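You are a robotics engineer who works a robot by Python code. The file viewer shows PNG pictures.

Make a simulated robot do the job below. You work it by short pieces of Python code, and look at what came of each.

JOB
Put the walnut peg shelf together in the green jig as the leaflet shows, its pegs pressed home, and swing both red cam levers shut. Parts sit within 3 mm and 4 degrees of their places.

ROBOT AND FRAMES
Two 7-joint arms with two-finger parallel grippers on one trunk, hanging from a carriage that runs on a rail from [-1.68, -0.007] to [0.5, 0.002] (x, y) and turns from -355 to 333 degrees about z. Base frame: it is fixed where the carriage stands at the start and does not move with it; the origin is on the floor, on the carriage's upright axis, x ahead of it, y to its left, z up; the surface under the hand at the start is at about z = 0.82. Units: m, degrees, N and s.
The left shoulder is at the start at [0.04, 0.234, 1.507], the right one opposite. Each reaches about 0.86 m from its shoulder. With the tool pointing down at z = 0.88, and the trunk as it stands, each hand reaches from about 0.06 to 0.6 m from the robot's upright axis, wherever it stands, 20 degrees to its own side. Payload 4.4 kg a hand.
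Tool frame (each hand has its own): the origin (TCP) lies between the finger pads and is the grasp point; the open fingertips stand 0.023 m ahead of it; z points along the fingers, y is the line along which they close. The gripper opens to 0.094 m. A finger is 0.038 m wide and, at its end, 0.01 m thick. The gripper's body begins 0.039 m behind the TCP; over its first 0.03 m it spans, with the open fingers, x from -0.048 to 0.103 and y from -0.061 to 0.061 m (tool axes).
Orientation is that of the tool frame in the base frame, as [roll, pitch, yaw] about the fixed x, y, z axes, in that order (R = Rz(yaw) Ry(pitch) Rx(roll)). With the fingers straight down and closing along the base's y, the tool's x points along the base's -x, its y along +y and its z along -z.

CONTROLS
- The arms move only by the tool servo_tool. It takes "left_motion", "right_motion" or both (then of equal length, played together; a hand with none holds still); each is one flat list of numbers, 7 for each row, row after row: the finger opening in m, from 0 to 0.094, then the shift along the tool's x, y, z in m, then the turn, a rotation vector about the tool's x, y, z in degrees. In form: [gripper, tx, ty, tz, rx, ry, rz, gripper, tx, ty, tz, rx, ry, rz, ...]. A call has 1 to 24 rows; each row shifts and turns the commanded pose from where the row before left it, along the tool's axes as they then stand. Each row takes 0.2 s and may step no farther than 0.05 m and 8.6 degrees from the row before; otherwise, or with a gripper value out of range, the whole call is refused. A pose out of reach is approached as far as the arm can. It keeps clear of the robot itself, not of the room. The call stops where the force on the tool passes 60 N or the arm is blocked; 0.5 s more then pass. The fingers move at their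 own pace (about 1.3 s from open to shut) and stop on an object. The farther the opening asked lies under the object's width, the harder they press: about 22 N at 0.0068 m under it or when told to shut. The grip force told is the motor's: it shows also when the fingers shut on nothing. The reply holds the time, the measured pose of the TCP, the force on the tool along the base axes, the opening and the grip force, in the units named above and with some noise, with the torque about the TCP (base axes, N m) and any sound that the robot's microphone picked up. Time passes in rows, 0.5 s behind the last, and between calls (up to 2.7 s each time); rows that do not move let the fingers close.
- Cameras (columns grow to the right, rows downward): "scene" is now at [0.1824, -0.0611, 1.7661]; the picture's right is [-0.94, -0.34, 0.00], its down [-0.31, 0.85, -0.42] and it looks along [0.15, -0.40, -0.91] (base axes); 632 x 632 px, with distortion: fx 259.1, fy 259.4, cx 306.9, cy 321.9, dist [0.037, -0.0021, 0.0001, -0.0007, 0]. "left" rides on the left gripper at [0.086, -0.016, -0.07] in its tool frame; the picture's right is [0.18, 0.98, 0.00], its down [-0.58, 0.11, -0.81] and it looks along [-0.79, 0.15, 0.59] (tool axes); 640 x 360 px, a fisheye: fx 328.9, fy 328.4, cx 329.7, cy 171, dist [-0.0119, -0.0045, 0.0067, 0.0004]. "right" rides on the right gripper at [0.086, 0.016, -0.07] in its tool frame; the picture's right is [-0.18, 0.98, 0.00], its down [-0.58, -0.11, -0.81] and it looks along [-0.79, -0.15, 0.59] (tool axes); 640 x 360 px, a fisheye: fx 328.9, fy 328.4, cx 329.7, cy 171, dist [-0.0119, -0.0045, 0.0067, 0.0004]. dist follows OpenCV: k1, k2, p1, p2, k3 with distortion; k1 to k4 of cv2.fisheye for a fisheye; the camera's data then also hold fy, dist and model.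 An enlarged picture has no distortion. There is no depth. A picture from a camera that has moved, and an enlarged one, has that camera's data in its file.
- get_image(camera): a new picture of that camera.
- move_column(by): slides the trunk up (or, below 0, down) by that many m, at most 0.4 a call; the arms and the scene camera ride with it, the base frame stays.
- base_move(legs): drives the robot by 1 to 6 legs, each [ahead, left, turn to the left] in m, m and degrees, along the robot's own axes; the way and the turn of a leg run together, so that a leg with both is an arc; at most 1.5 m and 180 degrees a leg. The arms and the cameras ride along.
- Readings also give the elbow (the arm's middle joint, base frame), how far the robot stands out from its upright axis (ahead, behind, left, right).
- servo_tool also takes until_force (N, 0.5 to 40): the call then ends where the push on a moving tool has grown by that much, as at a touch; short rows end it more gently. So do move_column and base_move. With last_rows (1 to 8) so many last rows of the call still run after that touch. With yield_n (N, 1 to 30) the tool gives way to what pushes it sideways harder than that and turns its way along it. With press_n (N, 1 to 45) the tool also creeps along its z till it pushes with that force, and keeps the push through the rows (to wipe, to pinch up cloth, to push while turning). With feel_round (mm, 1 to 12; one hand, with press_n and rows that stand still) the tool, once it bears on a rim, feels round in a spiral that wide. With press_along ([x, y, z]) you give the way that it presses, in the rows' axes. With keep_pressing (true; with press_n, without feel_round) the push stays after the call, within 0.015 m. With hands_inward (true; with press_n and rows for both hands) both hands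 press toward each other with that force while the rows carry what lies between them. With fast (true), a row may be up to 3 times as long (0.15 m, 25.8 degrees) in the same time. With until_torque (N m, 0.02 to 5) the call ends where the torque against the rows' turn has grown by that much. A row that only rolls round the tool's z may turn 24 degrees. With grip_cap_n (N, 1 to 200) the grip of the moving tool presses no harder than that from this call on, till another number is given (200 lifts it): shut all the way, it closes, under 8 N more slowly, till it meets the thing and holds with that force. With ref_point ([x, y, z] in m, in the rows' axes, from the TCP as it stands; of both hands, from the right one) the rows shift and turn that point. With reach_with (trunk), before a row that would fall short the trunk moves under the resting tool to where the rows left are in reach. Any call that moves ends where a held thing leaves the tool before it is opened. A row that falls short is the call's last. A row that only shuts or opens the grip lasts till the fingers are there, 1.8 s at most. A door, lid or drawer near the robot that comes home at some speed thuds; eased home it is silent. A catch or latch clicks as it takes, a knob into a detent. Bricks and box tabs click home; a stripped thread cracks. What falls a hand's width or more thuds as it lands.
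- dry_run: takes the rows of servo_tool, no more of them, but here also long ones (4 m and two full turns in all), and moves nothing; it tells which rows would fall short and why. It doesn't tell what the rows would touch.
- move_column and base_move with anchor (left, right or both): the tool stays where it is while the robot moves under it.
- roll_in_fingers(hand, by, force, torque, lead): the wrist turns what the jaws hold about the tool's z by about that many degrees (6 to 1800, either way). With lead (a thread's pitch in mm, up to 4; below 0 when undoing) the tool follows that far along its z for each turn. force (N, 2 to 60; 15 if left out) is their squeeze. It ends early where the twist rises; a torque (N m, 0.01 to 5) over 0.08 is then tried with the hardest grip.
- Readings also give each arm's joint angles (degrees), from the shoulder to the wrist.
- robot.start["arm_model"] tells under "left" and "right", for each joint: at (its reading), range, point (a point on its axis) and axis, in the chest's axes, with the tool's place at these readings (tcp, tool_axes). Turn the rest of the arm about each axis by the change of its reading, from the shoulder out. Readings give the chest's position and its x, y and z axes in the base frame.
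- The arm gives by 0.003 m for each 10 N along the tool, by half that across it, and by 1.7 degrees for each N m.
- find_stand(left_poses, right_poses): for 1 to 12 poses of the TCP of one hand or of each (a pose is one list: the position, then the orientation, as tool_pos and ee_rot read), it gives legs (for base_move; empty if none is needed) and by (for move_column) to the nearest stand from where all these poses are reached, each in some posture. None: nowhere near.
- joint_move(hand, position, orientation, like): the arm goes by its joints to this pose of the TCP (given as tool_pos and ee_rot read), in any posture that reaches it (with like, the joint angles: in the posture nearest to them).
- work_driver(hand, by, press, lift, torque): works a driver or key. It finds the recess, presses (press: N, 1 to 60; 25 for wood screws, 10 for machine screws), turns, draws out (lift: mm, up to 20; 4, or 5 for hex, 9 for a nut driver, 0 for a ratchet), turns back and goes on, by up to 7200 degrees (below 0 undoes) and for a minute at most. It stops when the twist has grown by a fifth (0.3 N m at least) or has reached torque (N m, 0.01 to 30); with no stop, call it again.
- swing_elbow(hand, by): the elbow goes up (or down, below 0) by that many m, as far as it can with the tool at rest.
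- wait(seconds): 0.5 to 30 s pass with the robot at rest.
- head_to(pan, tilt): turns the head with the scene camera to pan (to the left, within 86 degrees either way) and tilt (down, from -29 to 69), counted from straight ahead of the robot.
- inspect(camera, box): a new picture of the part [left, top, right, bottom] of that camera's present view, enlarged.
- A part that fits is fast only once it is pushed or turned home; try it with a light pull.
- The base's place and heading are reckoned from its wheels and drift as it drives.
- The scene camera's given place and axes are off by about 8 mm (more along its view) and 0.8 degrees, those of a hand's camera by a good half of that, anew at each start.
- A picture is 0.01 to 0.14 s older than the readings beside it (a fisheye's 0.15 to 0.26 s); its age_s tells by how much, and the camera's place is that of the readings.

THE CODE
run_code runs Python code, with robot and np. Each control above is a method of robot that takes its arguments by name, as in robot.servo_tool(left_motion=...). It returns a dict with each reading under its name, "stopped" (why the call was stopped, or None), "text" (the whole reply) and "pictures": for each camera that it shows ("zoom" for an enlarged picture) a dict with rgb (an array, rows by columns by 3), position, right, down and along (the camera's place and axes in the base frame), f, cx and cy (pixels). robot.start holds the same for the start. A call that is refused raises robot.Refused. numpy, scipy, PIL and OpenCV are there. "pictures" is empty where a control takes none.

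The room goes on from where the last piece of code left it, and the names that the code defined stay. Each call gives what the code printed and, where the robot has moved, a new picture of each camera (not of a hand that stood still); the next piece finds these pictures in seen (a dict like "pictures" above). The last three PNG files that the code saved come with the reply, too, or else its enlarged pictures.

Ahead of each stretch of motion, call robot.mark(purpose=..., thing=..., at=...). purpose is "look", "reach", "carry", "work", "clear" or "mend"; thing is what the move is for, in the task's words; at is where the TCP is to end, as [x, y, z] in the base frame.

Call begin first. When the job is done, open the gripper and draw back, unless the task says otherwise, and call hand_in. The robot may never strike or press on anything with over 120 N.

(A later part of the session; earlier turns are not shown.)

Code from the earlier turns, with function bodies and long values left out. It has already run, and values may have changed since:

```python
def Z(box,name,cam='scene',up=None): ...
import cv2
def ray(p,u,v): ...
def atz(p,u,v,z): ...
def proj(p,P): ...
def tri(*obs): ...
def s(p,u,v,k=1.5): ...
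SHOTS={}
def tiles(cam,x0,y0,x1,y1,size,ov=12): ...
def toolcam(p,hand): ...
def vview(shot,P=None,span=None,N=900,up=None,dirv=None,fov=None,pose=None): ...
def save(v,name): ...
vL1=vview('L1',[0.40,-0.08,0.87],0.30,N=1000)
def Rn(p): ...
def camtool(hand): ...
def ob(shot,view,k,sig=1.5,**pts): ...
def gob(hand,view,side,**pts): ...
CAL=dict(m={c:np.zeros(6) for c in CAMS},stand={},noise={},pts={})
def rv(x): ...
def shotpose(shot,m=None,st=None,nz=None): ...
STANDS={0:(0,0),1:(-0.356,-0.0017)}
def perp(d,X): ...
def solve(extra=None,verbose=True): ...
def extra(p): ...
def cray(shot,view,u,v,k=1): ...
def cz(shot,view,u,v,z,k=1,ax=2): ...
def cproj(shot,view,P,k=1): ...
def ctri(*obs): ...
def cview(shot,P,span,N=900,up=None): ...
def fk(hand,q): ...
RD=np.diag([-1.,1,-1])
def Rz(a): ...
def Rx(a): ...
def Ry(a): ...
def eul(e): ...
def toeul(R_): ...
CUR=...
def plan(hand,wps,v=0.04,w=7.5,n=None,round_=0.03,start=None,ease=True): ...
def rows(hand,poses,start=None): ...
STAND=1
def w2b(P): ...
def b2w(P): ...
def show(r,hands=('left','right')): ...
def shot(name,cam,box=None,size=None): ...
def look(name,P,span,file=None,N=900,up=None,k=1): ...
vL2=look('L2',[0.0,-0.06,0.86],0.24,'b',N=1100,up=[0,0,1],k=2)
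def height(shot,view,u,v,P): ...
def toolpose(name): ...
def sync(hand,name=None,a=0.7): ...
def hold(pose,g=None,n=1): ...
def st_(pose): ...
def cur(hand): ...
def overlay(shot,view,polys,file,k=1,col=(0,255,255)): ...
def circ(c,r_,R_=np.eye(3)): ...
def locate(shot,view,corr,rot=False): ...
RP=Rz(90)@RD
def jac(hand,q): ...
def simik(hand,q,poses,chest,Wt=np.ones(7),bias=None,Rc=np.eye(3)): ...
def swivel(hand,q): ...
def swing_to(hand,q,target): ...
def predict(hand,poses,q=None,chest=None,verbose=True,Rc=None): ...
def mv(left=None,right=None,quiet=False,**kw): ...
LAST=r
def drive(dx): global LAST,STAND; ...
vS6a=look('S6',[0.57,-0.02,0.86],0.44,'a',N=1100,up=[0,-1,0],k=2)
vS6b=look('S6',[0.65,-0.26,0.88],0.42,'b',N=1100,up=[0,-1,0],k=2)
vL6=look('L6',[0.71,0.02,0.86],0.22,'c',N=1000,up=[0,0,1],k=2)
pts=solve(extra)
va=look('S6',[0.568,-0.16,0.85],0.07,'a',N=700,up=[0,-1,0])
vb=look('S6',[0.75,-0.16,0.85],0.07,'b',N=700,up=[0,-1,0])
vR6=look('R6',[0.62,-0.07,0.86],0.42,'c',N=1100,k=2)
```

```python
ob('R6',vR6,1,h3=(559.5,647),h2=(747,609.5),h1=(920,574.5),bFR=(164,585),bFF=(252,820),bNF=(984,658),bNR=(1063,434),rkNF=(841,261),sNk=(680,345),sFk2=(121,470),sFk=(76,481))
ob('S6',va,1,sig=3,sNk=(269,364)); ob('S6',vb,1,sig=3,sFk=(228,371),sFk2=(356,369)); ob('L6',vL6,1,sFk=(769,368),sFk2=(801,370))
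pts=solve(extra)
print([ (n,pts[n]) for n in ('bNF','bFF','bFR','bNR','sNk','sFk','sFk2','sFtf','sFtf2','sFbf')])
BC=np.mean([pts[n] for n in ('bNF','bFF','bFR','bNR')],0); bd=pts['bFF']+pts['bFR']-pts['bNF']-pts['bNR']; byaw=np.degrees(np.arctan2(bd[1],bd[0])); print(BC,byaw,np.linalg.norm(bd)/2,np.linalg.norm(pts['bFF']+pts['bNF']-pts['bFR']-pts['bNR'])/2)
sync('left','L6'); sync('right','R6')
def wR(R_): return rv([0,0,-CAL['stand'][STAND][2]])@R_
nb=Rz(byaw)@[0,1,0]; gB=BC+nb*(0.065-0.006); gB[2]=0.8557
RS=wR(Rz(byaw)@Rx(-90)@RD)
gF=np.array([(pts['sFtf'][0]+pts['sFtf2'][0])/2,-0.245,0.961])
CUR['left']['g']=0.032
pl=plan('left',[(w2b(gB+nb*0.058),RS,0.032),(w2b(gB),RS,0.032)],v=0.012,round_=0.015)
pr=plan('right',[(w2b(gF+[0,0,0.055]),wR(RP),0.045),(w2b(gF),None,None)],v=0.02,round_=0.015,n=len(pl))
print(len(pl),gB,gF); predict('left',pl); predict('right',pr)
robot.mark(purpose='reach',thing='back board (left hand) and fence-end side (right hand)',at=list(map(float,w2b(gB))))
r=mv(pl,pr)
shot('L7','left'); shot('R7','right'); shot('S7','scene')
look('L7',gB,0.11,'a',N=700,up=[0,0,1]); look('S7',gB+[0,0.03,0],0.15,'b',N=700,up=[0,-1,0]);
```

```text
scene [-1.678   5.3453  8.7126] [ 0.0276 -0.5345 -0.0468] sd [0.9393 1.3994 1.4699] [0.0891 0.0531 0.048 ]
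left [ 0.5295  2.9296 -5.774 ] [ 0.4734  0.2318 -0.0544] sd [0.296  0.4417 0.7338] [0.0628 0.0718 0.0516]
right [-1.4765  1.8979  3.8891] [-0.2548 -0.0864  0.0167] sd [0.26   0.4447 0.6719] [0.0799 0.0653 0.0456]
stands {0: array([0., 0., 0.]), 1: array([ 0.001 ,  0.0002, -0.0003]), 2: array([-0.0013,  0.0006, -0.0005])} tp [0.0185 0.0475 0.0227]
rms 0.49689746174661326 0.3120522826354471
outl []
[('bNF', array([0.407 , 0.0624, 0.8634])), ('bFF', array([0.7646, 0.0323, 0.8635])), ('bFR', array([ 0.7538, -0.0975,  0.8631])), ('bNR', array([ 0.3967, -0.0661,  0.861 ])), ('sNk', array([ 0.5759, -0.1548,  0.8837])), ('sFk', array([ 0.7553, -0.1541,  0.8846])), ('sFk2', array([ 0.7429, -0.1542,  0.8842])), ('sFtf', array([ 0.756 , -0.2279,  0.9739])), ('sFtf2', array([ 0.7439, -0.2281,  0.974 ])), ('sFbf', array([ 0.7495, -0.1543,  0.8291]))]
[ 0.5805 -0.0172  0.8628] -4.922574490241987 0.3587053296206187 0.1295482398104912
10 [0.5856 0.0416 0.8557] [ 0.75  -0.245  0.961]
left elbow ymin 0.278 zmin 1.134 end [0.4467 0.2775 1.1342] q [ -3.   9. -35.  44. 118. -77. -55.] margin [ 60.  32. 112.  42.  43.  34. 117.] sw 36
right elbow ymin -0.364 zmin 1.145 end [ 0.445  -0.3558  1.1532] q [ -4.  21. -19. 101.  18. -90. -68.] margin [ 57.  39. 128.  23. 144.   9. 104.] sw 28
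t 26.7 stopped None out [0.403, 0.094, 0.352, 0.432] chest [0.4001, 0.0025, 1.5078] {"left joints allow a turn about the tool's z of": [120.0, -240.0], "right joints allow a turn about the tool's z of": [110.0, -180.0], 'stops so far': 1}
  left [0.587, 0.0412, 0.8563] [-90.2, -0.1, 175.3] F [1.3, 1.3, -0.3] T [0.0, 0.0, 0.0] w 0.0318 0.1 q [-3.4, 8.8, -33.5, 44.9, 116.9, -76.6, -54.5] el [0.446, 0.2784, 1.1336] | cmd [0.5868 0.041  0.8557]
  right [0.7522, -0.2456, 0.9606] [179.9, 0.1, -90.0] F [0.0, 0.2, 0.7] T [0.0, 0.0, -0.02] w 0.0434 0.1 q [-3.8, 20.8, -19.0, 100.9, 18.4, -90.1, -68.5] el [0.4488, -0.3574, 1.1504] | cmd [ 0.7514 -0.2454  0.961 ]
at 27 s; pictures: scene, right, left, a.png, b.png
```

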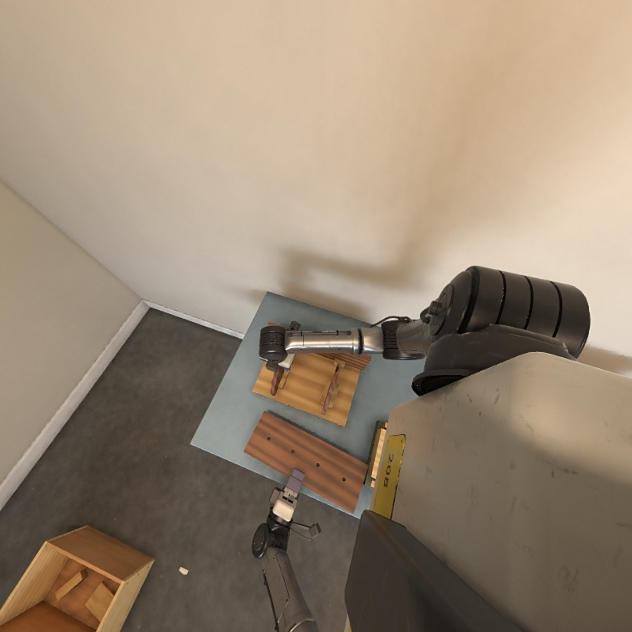

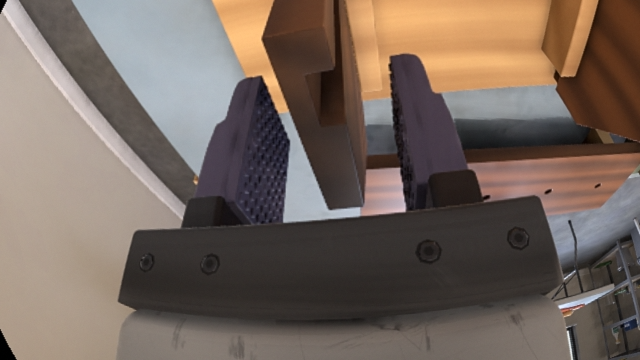

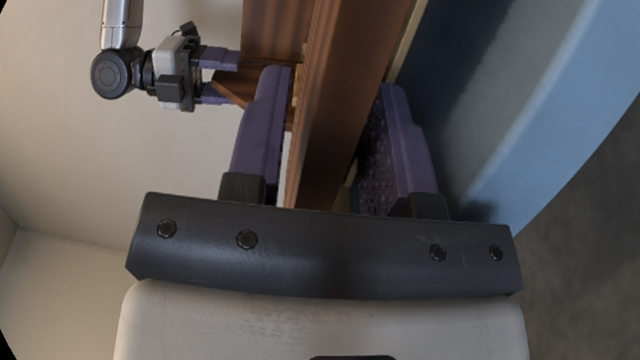

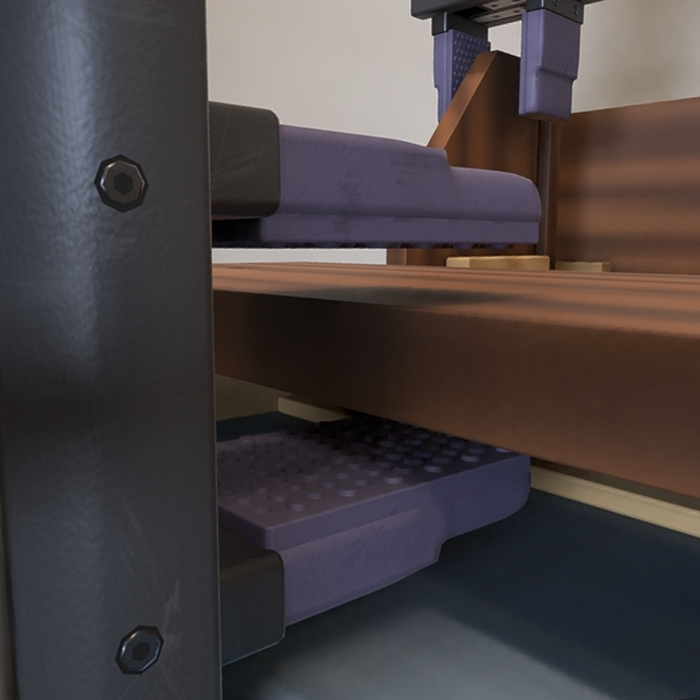

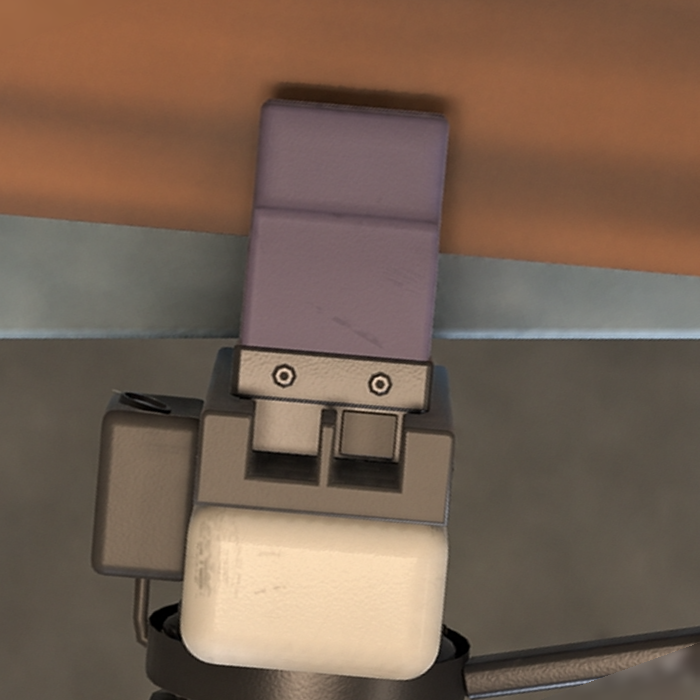

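```python
cl,cr=cur('left'),cur('right')
pl=hold(cl,0.0,2); pr=hold(cr,0.0,2)
pl+=plan('left',[(cl[0]+[0.002,0.001,0.03],None,None)],start=st_(pl[-1]),n=4)
pr+=plan('right',[(cr[0]+[0,0,0.04],None,None)],start=st_(pr[-1]),n=4)
robot.mark(purpose='carry',thing='back board and fence-end side to the green jig',at=[0.18,-0.042,0.87])
r=mv(pl,pr)
shot('L8','left'); shot('R8','right'); shot('S8','scene')
vL8=look('L8',gB+[0,0,0.03],0.11,'a',N=900,up=[0,0,1]); vR8=look('R8',gF+[0,-0.01,0.03],0.10,'b',N=900)
```

```text
t 30.5 stopped None out [0.402, 0.094, 0.381, 0.441] chest [0.3999, 0.0026, 1.5078] {"left joints allow a turn about the tool's z of": [120.0, -240.0], "right joints allow a turn about the tool's z of": [110.0, -140.0], 'stops so far': 1}
  left [0.5869, 0.0428, 0.8856] [-90.0, -0.3, 175.3] F [0.0, -0.9, -4.8] T [0.25, -0.05, -0.02] w 0.0159 22.0 q [-7.3, 13.0, -34.8, 58.1, 117.5, -72.4, -47.8] el [0.4177, 0.3043, 1.1393] | cmd [0.5888 0.042  0.8857]
  right [0.7514, -0.2453, 1.0016] [179.9, 0.1, -90.0] F [0.3, 0.4, -2.7] T [-0.01, -0.05, 0.03] w 0.0127 22.5 q [-3.6, 22.2, -18.2, 107.9, 20.0, -96.6, -66.8] el [0.446, -0.3633, 1.1562] | cmd [ 0.7514 -0.2454  1.001 ]
at 30 s; pictures: scene, right, left, a.png, b.png
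```

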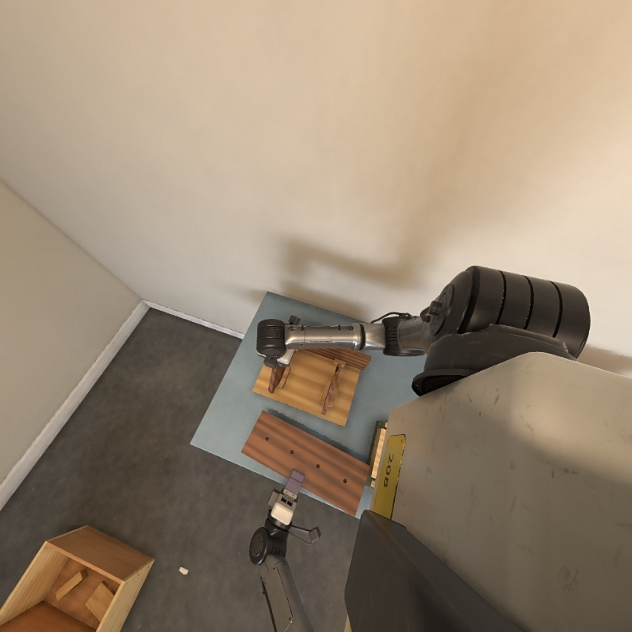

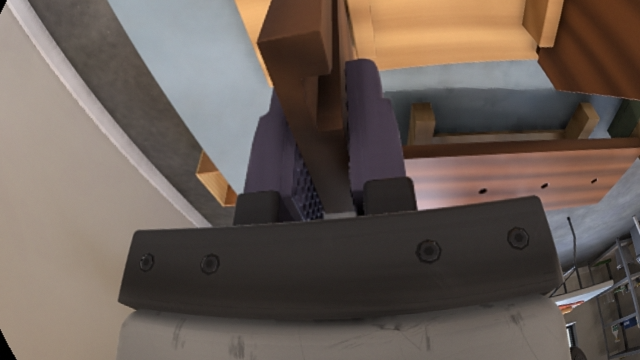

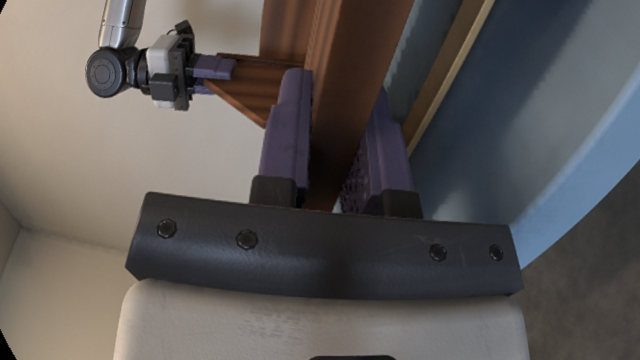

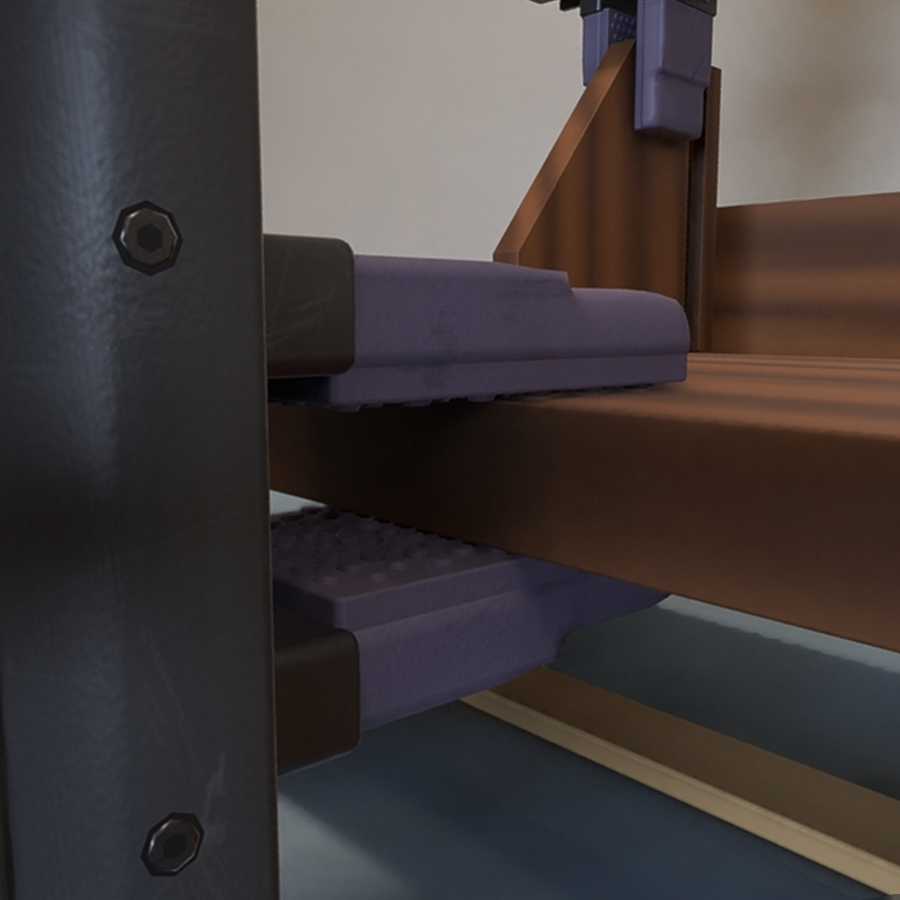

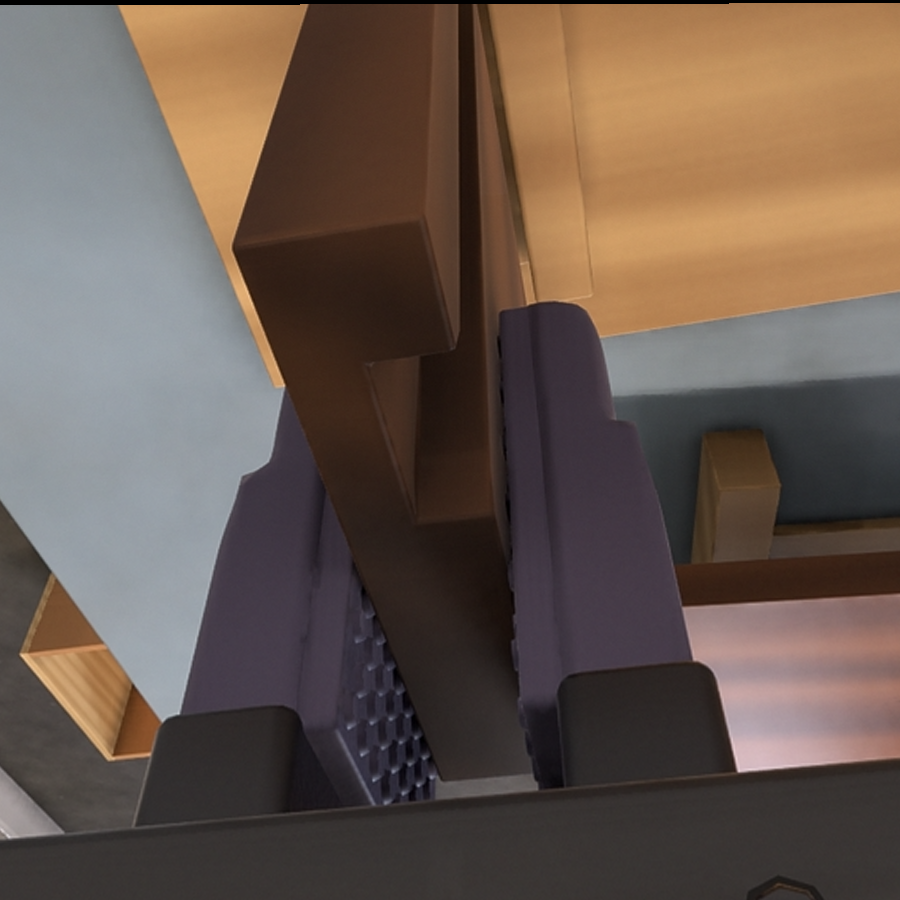

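```python
Rt,tt=toolpose('R8')
def intool(shot,view,u,v,ax,val):
    Rt,tt=toolpose(shot); o,d=cray(shot,view,u,v); o=Rt.T@(o-tt); d=Rt.T@d; return o+d*(val-o[ax])/d[ax]
for n,(u,v) in dict(ro=(232,249),ri=(424,217),d1i=(457,348),d1b=(368,363),d2b=(416,524),d2i=(496,516),fo=(441,781)).items(): print(n,intool('R8',vR8,u,v,2,-0.013))
JY=0.3
RB=Rz(JY)@Rx(-90)@RD
cl,cr=cur('left'),cur('right')
pl=plan('left',[(cl[0]+[0.004,0,0.035],None,None),([0.599,0.035,0.95],wR(RB),None)],v=0.02,n=9)
pr=plan('right',[([0.80,-0.235,1.055],None,None),([0.86,-0.135,1.075],wR(Rz(JY)@RP),None)],n=9)
predict('left',pl); predict('right',pr)
r=mv(pl,pr)
shot('L9','left'); shot('R9','right'); shot('S9','scene')
vS9=look('S9',[0.66,-0.06,0.95],0.56,'a',N=1100,up=[0,-1,0],k=2)
```

```text
ro [ 0.0514 -0.0068 -0.013 ]
ri [ 0.0514  0.0061 -0.013 ]
d1i [ 0.0408  0.0062 -0.013 ]
d1b [ 0.0406 -0.0003 -0.013 ]
d2b [ 0.0233 -0.0005 -0.013 ]
d2i [ 0.0231  0.0063 -0.013 ]
fo [-0.019  -0.0067 -0.013 ]
left elbow ymin 0.306 zmin 1.139 end [0.3781 0.3333 1.1498] q [-14.  18. -33.  79. 117. -63. -37.] margin [ 52.  36. 112.  57.  47.  43. 125.] sw 37
right elbow ymin -0.363 zmin 1.156 end [ 0.5762 -0.2786  1.1608] q [  17.    9.  -26.   98.   16. -109.  -62.] margin [ 64.  32. 121.  36. 143.   6. 105.] sw 25
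t 33.3 stopped None out [0.514, 0.106, 0.409, 0.351] chest [0.4, 0.0026, 1.5081] {"left joints allow a turn about the tool's z of": [140.0, -230.0], "right joints allow a turn about the tool's z of": [80.0, -140.0], 'stops so far': 1}
  left [0.5976, 0.0347, 0.9497] [-90.0, 0.1, -179.7] F [0.5, 0.1, -4.3] T [0.3, 0.02, 0.0] w 0.0159 21.5 q [-14.2, 17.3, -32.9, 79.2, 116.0, -62.8, -36.6] el [0.3763, 0.3304, 1.1482] | cmd [0.599 0.035 0.95 ]
  right [0.8609, -0.1358, 1.0758] [179.9, 0.1, -90.0] F [-0.3, 0.1, -1.3] T [-0.04, -0.01, -0.01] w 0.0127 22.4 q [17.4, 9.3, -26.2, 97.6, 16.7, -108.9, -61.4] el [0.577, -0.2803, 1.1603] | cmd [ 0.86  -0.135  1.075]
at 33 s; pictures: scene, right, left, a.png
```

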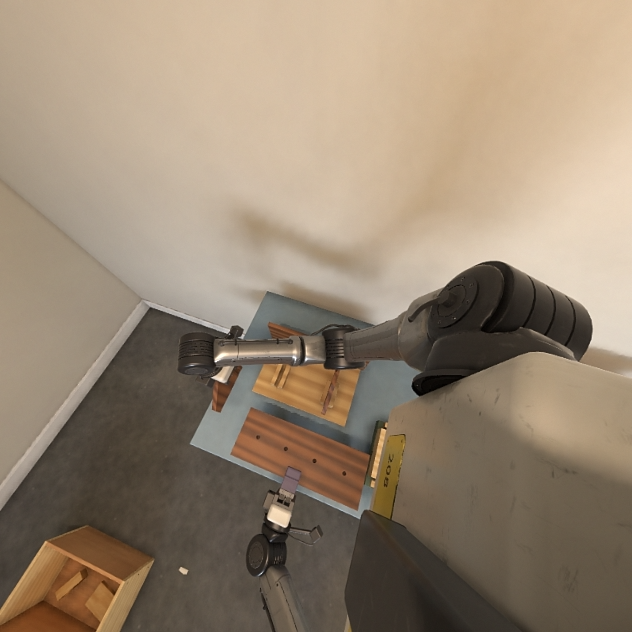

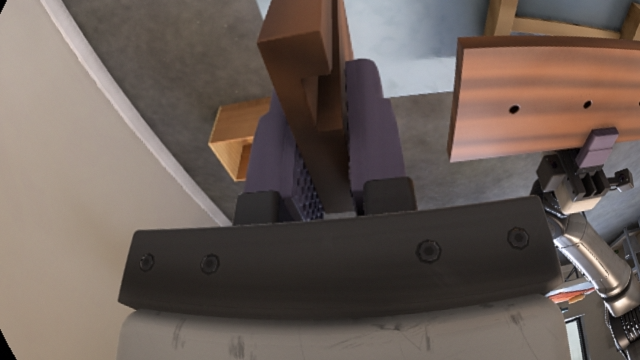

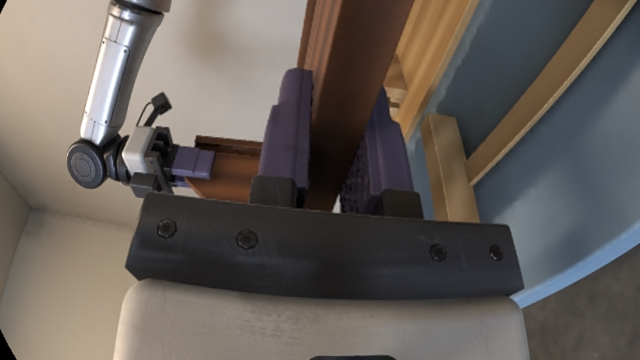

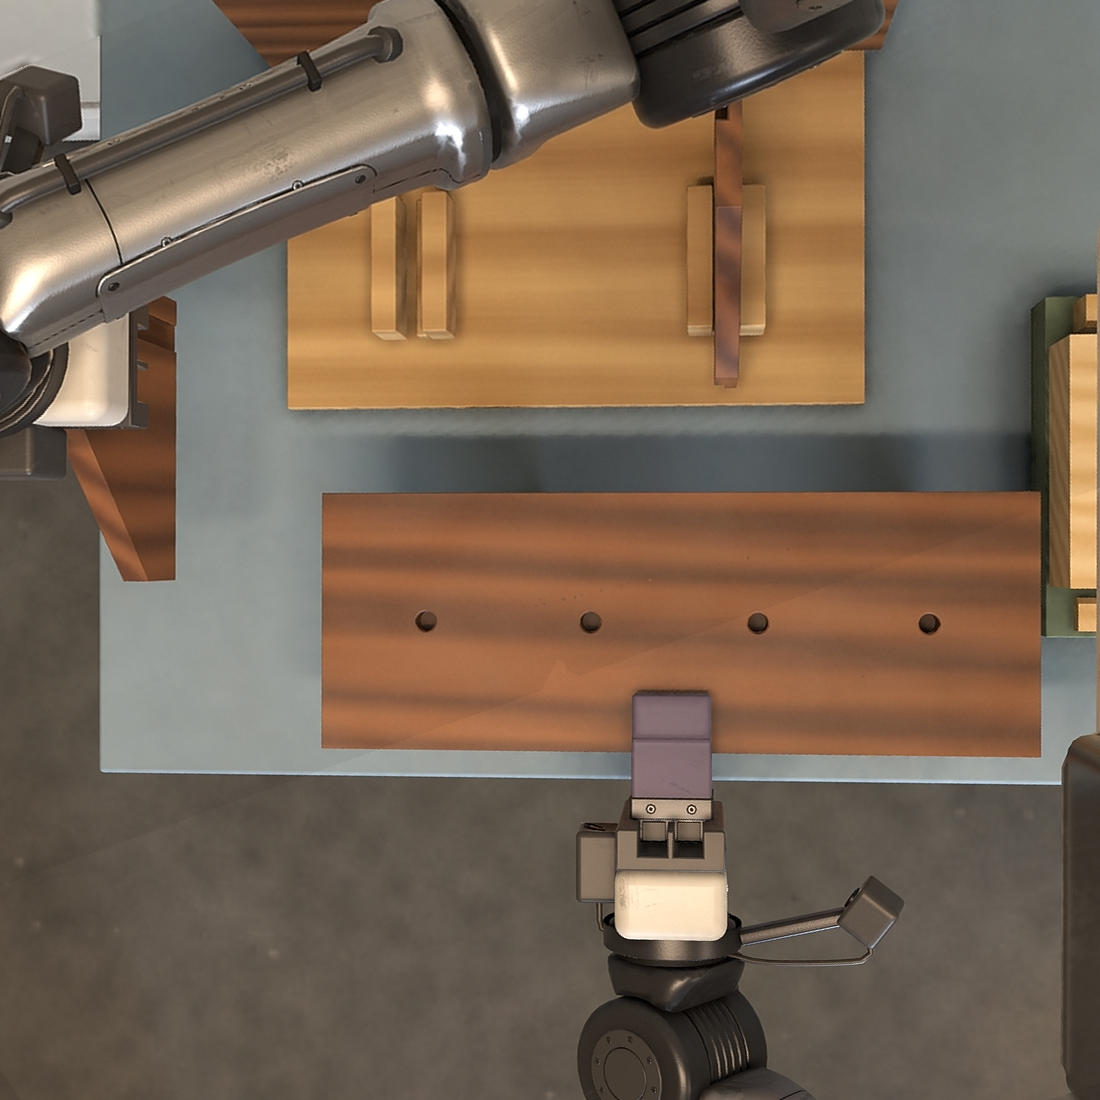

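```python
r=drive(-0.42)
shot('S10','scene',(130,280,405,520)); shot('R10','right',(370,0,640,220),140); shot('L10','left',(370,0,640,220),140)
vS10=look('S10',[0.2,-0.08,0.9],0.5,'a',N=1200,up=[0,-1,0],k=2)
vR10=look('R10',[0.28,-0.04,0.92],0.36,'b',N=1000,k=2)
```

```text
t 36.1 stopped None out [0.513, 0.106, 0.41, 0.351] chest [-0.0189, 0.0001, 1.5082] {'stops so far': 1}
  left [0.1808, 0.0325, 0.9503] [-90.2, 0.1, -179.9] F [-0.7, -0.3, -4.1] T [0.27, 0.0, 0.0] w 0.0159 22.3 q [-14.2, 17.4, -32.8, 79.2, 116.0, -62.8, -36.6] el [-0.0409, 0.3296, 1.1475] | cmd [0.1802 0.0319 0.9501]
  right [0.4423, -0.1403, 1.0752] [179.9, 0.1, -90.2] F [0.6, 0.3, -2.3] T [-0.02, -0.02, -0.05] w 0.0127 21.7 q [17.4, 9.4, -26.1, 97.7, 16.7, -108.9, -61.4] el [0.1594, -0.2828, 1.1615] | cmd [ 0.4407 -0.1389  1.0751]
at 36 s; pictures: scene, right, left, a.png, b.png
```

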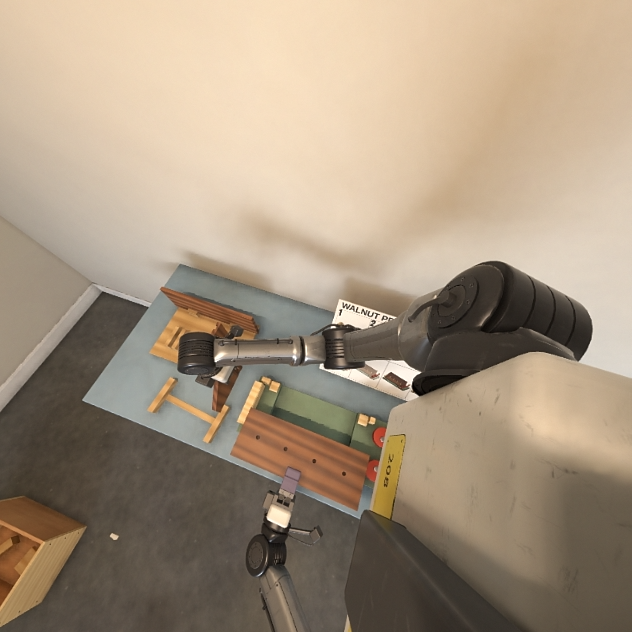

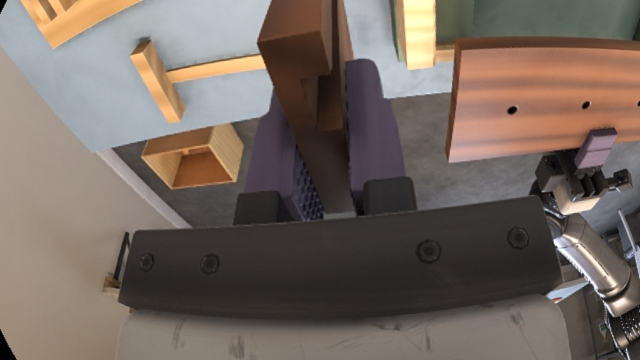

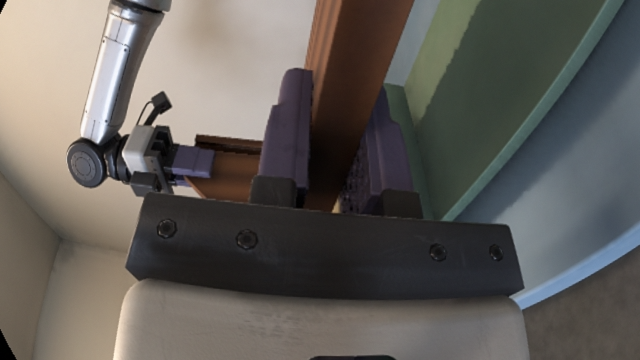

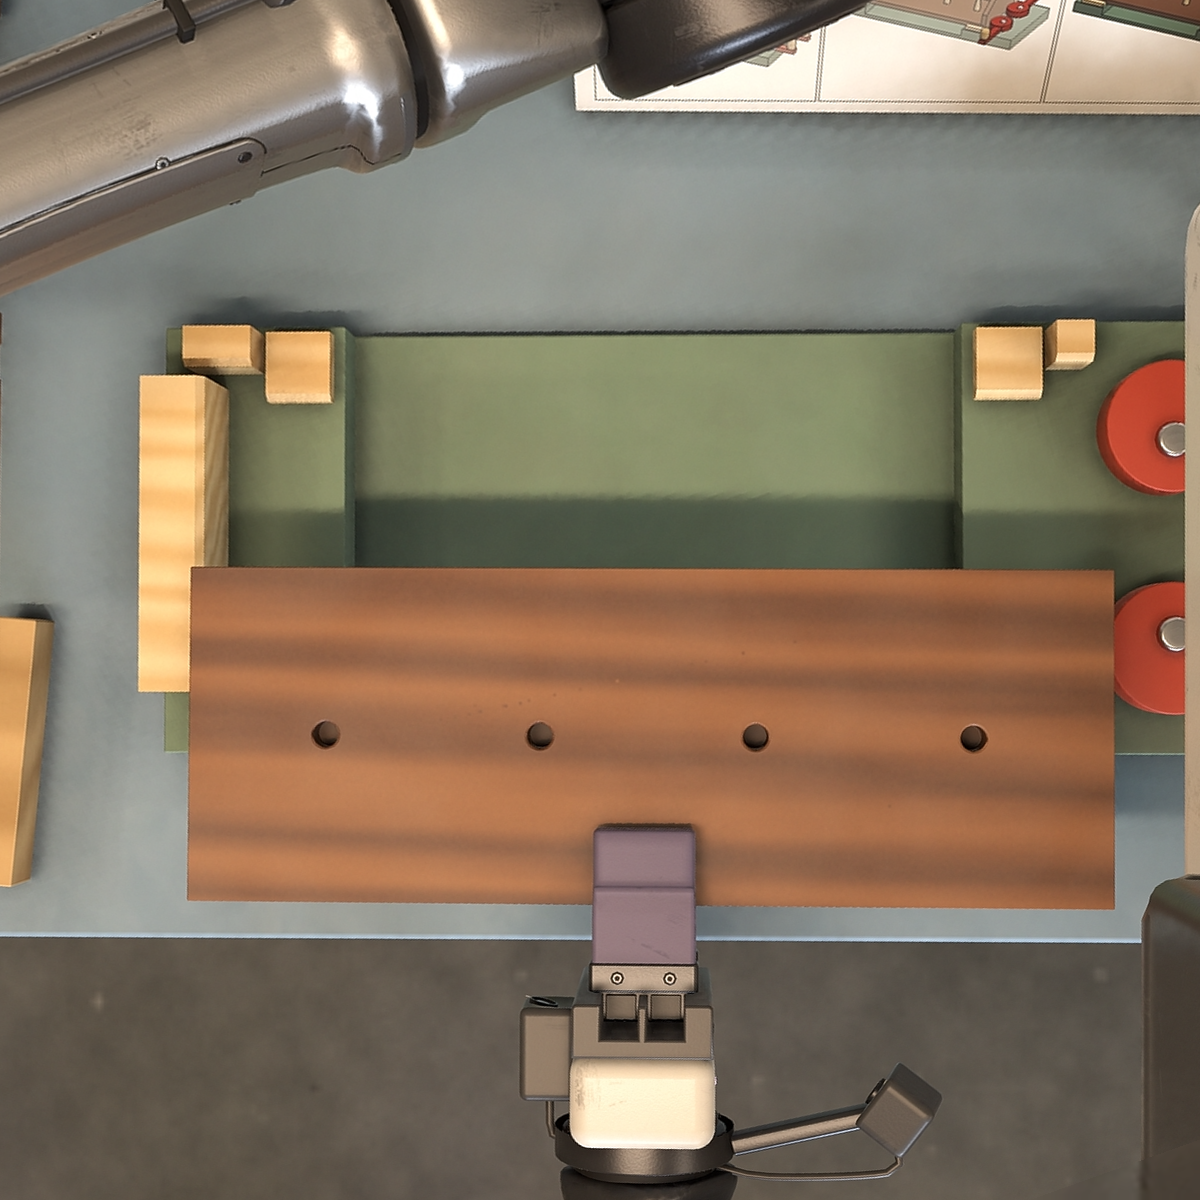

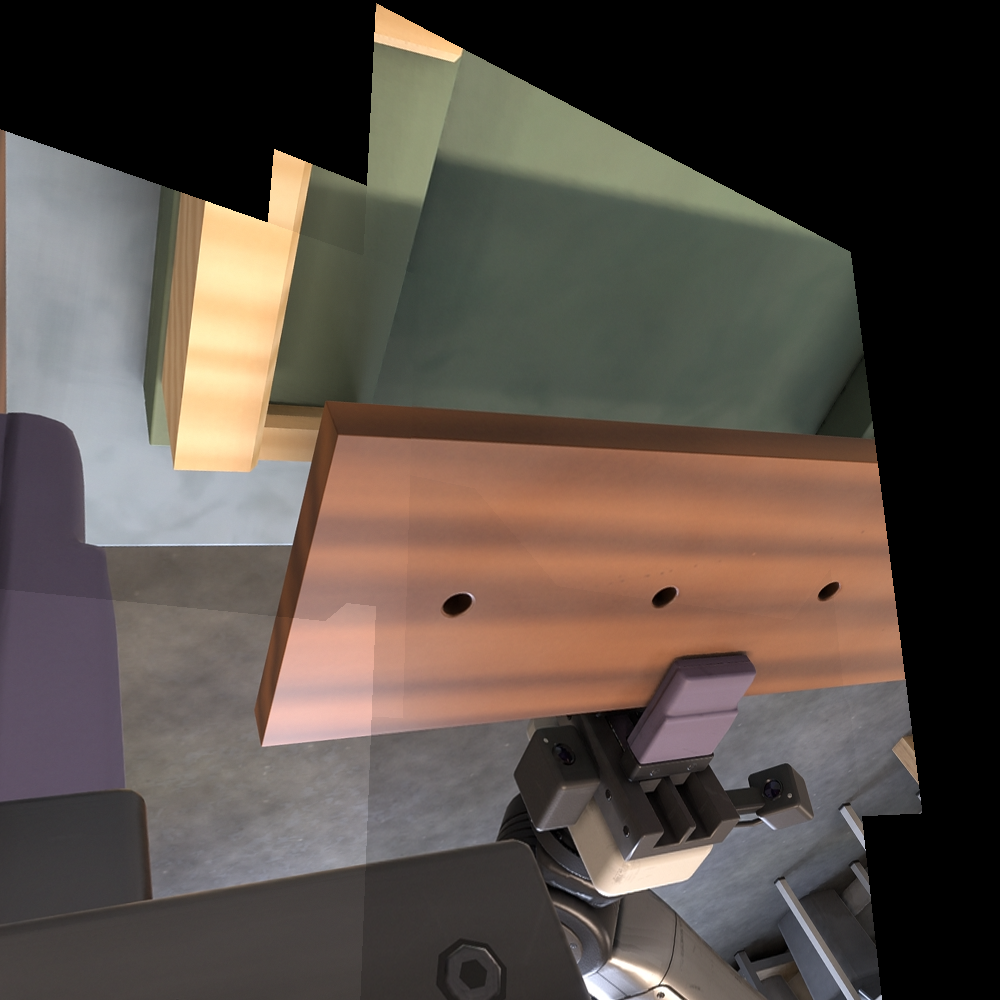

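```python
ob('S10',vS10,1,fTOF=(138,691),fTOR=(139.5,376),fBIR=(229,390),jLF=(164,751),jLR=(166,328),jLRi=(346,327),pL1=(182,325),bR1=(979,327),pR1=(1095,319),lfA=(576,110),lfc=(595,99),lfb1=(819,100),lfb2=(1043,101),piv1=(1172,439),piv2=(1173,633),
   m1FR=(191,567.5),m1FF=(187.5,900),m1h4=(325.5,734.5),m1h3=(540,736),m1h2=(755.5,737))
ob('R10',vR10,1,fTOF=(174,470),m1FR=(338,434),m1FF=(263,746),m1h4=(458,604.5),m1h3=(665,597),m1h2=(829,591))
pts=solve(extra); print([(n,pts[n]) for n in pts if n.startswith('m1')], CAL['noise']['R10'])
def sample(shot,P):
    sh=SHOTS[shot]; p=sh['full']; R_,t=shotpose(shot); C=(P.reshape(-1,3)-t)@R_; D=C@sh['Rn'].T
    out=np.zeros((len(D),3)); z=D@np.array(p['along']); best=None
    for tl in sh['tiles']:
        x=(D@np.array(p['right']))/z*tl['f']+tl['cx']; y=(D@np.array(p['down']))/z*tl['f']+tl['cy']; H,W=tl['rgb'].shape[:2]
        if x.min()>1 and y.min()>1 and x.max()<W-2 and y.max()<H-2 and (best is None or tl['f']>best[0]): best=(tl['f'],tl,x,y)
    if best is None: return None
    _,tl,x,y=best
    return cv2.remap(tl['rgb'].astype(np.float32),x.reshape(P.shape[:2]).astype(np.float32),y.reshape(P.shape[:2]).astype(np.float32),cv2.INTER_LINEAR)
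from scipy.ndimage import gaussian_filter1d
from scipy.signal import find_peaks
def edge(shot,A,B,n,rng=0.005,fresh=False,top=3,sm=2):
    A,B,n=map(lambda x:np.array(x,float),(A,B,n)); s_=np.arange(-rng,rng+1e-9,0.0001)
    if fresh: look(shot,(A+B)/2,max(np.linalg.norm(A-B),2*rng)*1.3+0.005,N=60)
    P=A+(B-A)*np.linspace(0,1,40)[:,None,None]+n*s_[None,:,None]
    im=sample(shot,P)
    if im is None: return None
    g=np.linalg.norm(gaussian_filter1d(im.mean(0),sm,axis=0,order=1),axis=1); pk=find_peaks(g)[0]; pk=pk[np.argsort(-g[pk])][:top]
    return [(round(float(((A+B)/2+n*s_[i])@np.abs(n))*1e3,1),round(float(g[i]),1)) for i in pk]
X,Y,Zv=np.eye(3)
for sh in ('S10','S0'):
    f=sh=='S10'; print(sh)
    print(' fence',edge(sh,[0.367,-0.168,0.86],[0.367,-0.15,0.86],X,fresh=f),edge(sh,[0.367,-0.125,0.86],[0.367,-0.105,0.86],X,fresh=f))
    print(' blockL',edge(sh,[0.324,-0.168,0.86],[0.345,-0.168,0.86],Y,fresh=f),' blockR',edge(sh,[0.016,-0.168,0.86],[0.038,-0.168,0.86],Y,fresh=f))
    print(' postL',edge(sh,[0.354,-0.18,0.86],[0.365,-0.18,0.86],Y,fresh=f),' postR',edge(sh,[-0.002,-0.18,0.86],[0.008,-0.18,0.86],Y,fresh=f))
print(' fence front',edge('S0',[0.367,-0.065,0.86],[0.367,-0.046,0.86],X))
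print(' railL',edge('S0',[0.324,-0.035,0.86],[0.36,-0.035,0.86],Y),' railR',edge('S0',[0.0,-0.036,0.86],[0.036,-0.036,0.86],Y))
print('L2 rail',[cz('L2',vL2,u,v,pts['rRo2'][0],ax=0) for u,v in((433,508),(433,563),(484,504),(496,523),(495,557))])
print('L1 rail',[cz('L1',vL1,u,v,pts['rLo2'][0],ax=0) for u,v in((742,331),(744,302),(678,297),(689,326),(201,245),(194,269))])
for x in (0.34,0.02):
    print('board',edge('S10',[x-0.01,-0.092,0.957],[x+0.01,-0.092,0.957],Y,fresh=True,top=1),edge('S10',[x-0.01,0.038,0.958],[x+0.01,0.038,0.958],Y,fresh=True,top=1))
for y in (-0.07,0.02):
    print('ends',edge('S10',[0.36,y-0.01,0.958],[0.36,y+0.01,0.958],X,fresh=True,top=1),edge('S10',[0.001,y-0.01,0.958],[0.001,y+0.01,0.958],X,fresh=True,top=1))
print(toolpose('L10')[1])
```

```text
scene [-1.5731  4.9938  8.5344] [ 0.0038 -0.5223 -0.0485] sd [0.9001 1.3543 1.4256] [0.0868 0.0514 0.0466]
left [ 0.566   2.9774 -6.0474] [ 0.4929  0.2259 -0.0456] sd [0.2924 0.4374 0.7029] [0.0621 0.0705 0.0513]
right [-1.4877  1.9457  3.6201] [-0.23   -0.0965  0.0194] sd [0.2591 0.4399 0.6413] [0.0785 0.0633 0.0452]
stands {0: array([0., 0., 0.]), 1: array([ 0.001 ,  0.0001, -0.0002]), 2: array([-0.0013,  0.0005, -0.0003]), 3: array([ 0.    , -0.0001,  0.0006])} tp [0.0185 0.0476 0.0227]
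rms 0.518619988537648 0.319463778116152
outl []
[('m1FR', array([ 0.3596, -0.091 ,  0.956 ])), ('m1FF', array([0.3593, 0.0391, 0.9576])), ('m1h4', array([ 0.3057, -0.0259,  0.9566])), ('m1h3', array([ 0.2216, -0.0259,  0.9567])), ('m1h2', array([ 0.1379, -0.0261,  0.9567]))] [ 0.0003 -0.0003 -0.0002 -0.0001 -0.0001 -0.    ]
S10
 fence [(366.6, 5.7), (370.4, 1.8), (367.7, 1.3)] [(366.3, 7.9), (368.4, 1.9), (370.9, 0.5)]
 blockL [(-168.0, 13.8), (-167.4, 12.1), (-171.7, 4.4)]  blockR [(-168.9, 17.7), (-169.8, 12.3), (-171.4, 1.8)]
 postL [(-180.1, 9.9), (-183.7, 5.8), (-181.4, 4.7)]  postR [(-182.0, 12.6), (-183.1, 4.8), (-184.6, 4.1)]
S0
 fence [(366.8, 7.4), (370.3, 1.7), (368.4, 1.4)] [(366.4, 7.8), (368.4, 2.4), (365.4, 1.1)]
 blockL [(-167.6, 18.2), (-172.0, 8.0), (-166.7, 2.5)]  blockR [(-169.0, 18.8), (-168.0, 2.2), (-171.4, 1.9)]
 postL [(-180.4, 13.0), (-184.1, 5.5), (-182.2, 3.6)]  postR [(-182.1, 16.3), (-184.7, 3.5), (-181.1, 1.6)]
 fence front [(366.3, 7.0), (367.7, 2.1), (369.2, 1.5)]
 railL [(-35.7, 24.3), (-32.4, 16.2), (-37.2, 8.7)]  railR [(-37.3, 22.8), (-34.0, 15.2), (-38.7, 7.1)]
L2 rail [array([-0.0064, -0.0194,  0.8704]), array([-0.0064, -0.0193,  0.8594]), array([-0.0064, -0.0339,  0.8704]), array([-0.0064, -0.0374,  0.8663]), array([-0.0064, -0.0371,  0.8593])]
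L1 rail [array([ 0.319 , -0.0186,  0.8722]), array([ 0.319 , -0.018 ,  0.8603]), array([ 0.319 , -0.036 ,  0.8612]), array([ 0.319 , -0.0328,  0.8725]), array([ 0.319 , -0.1671,  0.8611]), array([ 0.319 , -0.1669,  0.8713])]
board [(-91.1, 10.7)] [(39.1, 14.0)]
board [(-91.3, 7.0)] [(38.9, 15.6)]
ends [(359.2, 24.2)] [(0.6, 4.0)]
ends [(359.3, 17.0)] [(0.4, 18.5)]
[0.181  0.0324 0.9502]
at 36 s; pictures: 310_zoom.png, 311_zoom.png, 312_zoom.png
```

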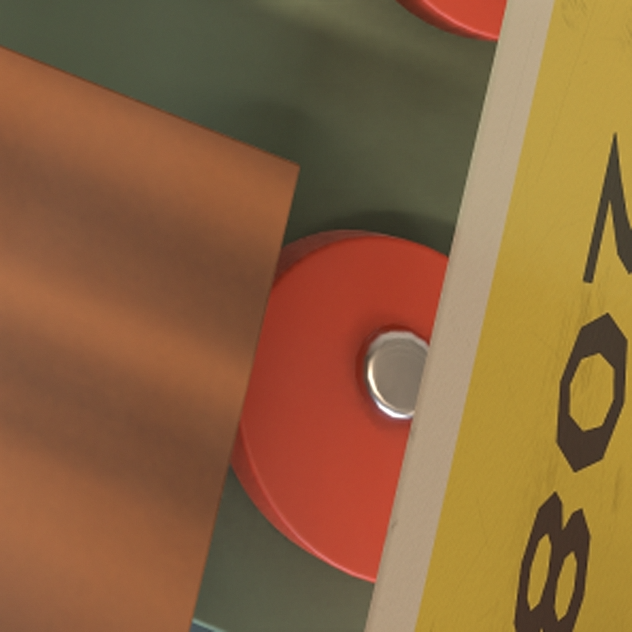

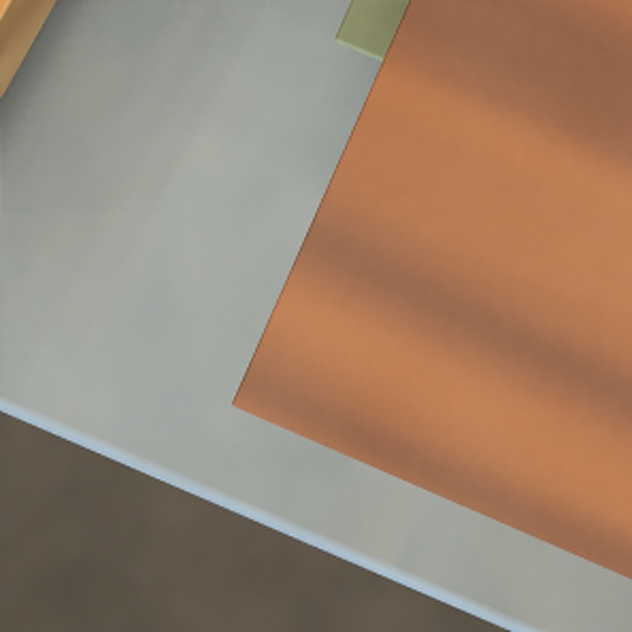

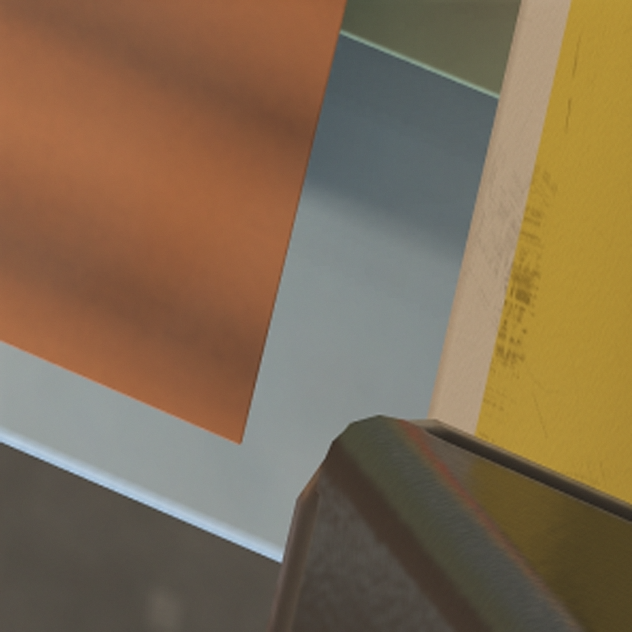

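```python
def JY_(x): return -0.1016+(x-0.34)*0.0047
cl=cur('left'); tt=toolpose('L10')[1]
dl=np.array([0.3584-0.3592,JY_(0.179)+0.0261,0.889-tt[2]])
RBt=Rz(0.23)@Rx(1.2)@cl[1]; print(RBt[:,2],dl)
pl=plan('left',[(cl[0]+dl*[1,1,0.3],RBt,None),(cl[0]+dl,None,None)],v=0.018,round_=0.025)
predict('left',pl)
robot.mark(purpose='carry',thing='back board into the green jig',at=[float(cl[0][0]+dl[0]),float(cl[0][1]+dl[1]),0.868])
r=mv(pl)
shot('S11','scene'); shot('L11','left'); shot('R11','right')
def boardmeas(sh,zr,zf):
    for x in (0.34,0.02):
        print('x',x,'want c',JY_(x),edge(sh,[x-0.01,JY_(x)-0.065,zr],[x+0.01,JY_(x)-0.065,zr],Y,fresh=True,top=2),edge(sh,[x-0.01,JY_(x)+0.065,zf],[x+0.01,JY_(x)+0.065,zf],Y,fresh=True,top=2))
    for y,z in ((-0.15,zr),(-0.055,zf)):
        print('ends',edge(sh,[0.358,y-0.01,z],[0.358,y+0.01,z],X,fresh=True,top=2),edge(sh,[0.0,y-0.01,z],[0.0,y+0.01,z],X,fresh=True,top=2))
boardmeas('S11',0.8928,0.897)
look('S11',[0.18,-0.08,0.88],0.46,'a',N=1000,up=[0,-1,0]); look('L11',[0.2,-0.02,0.85],0.12,'b',N=800,up=[0,0,1]);
```

```text
[ 0.0067 -0.9998 -0.0209] [-0.0008 -0.0763 -0.0612]
left elbow ymin 0.247 zmin 1.133 end [-0.0009  0.2468  1.1333] q [ -7.   5. -35.  57. 114. -63. -48.] margin [ 52.  28. 111.  55.  48.  52. 124.] sw 34
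t 38.3 stopped None out [0.513, 0.094, 0.325, 0.351] chest [-0.0192, 0.0, 1.5082] {"left joints allow a turn about the tool's z of": [120.0, -240.0], 'stops so far': 1}
  left [0.1796, -0.0446, 0.8892] [-91.1, 0.1, -179.8] F [0.3, -0.5, -4.2] T [0.22, 0.02, 0.01] w 0.0159 22.5 q [-7.6, 4.5, -34.1, 57.0, 113.5, -63.8, -47.3] el [-0.0001, 0.2442, 1.1329] | cmd [ 0.1794 -0.0444  0.8889]
x 0.34 want c -0.1016 [(-167.3, 8.8), (-171.3, 1.4)] [(-33.4, 28.0), (-36.9, 22.6)]
x 0.02 want c -0.103104 [(-167.5, 7.3), (-172.0, 6.0)] [(-35.1, 25.8), (-37.0, 16.1)]
ends [(357.9, 12.1), (359.3, 1.5)] [(-1.3, 12.3), (-3.0, 0.3)]
ends [(357.4, 15.2), (359.3, 2.4)] [(-0.9, 12.1), (-4.8, 0.5)]
at 38 s; pictures: scene, left, a.png, b.png
```

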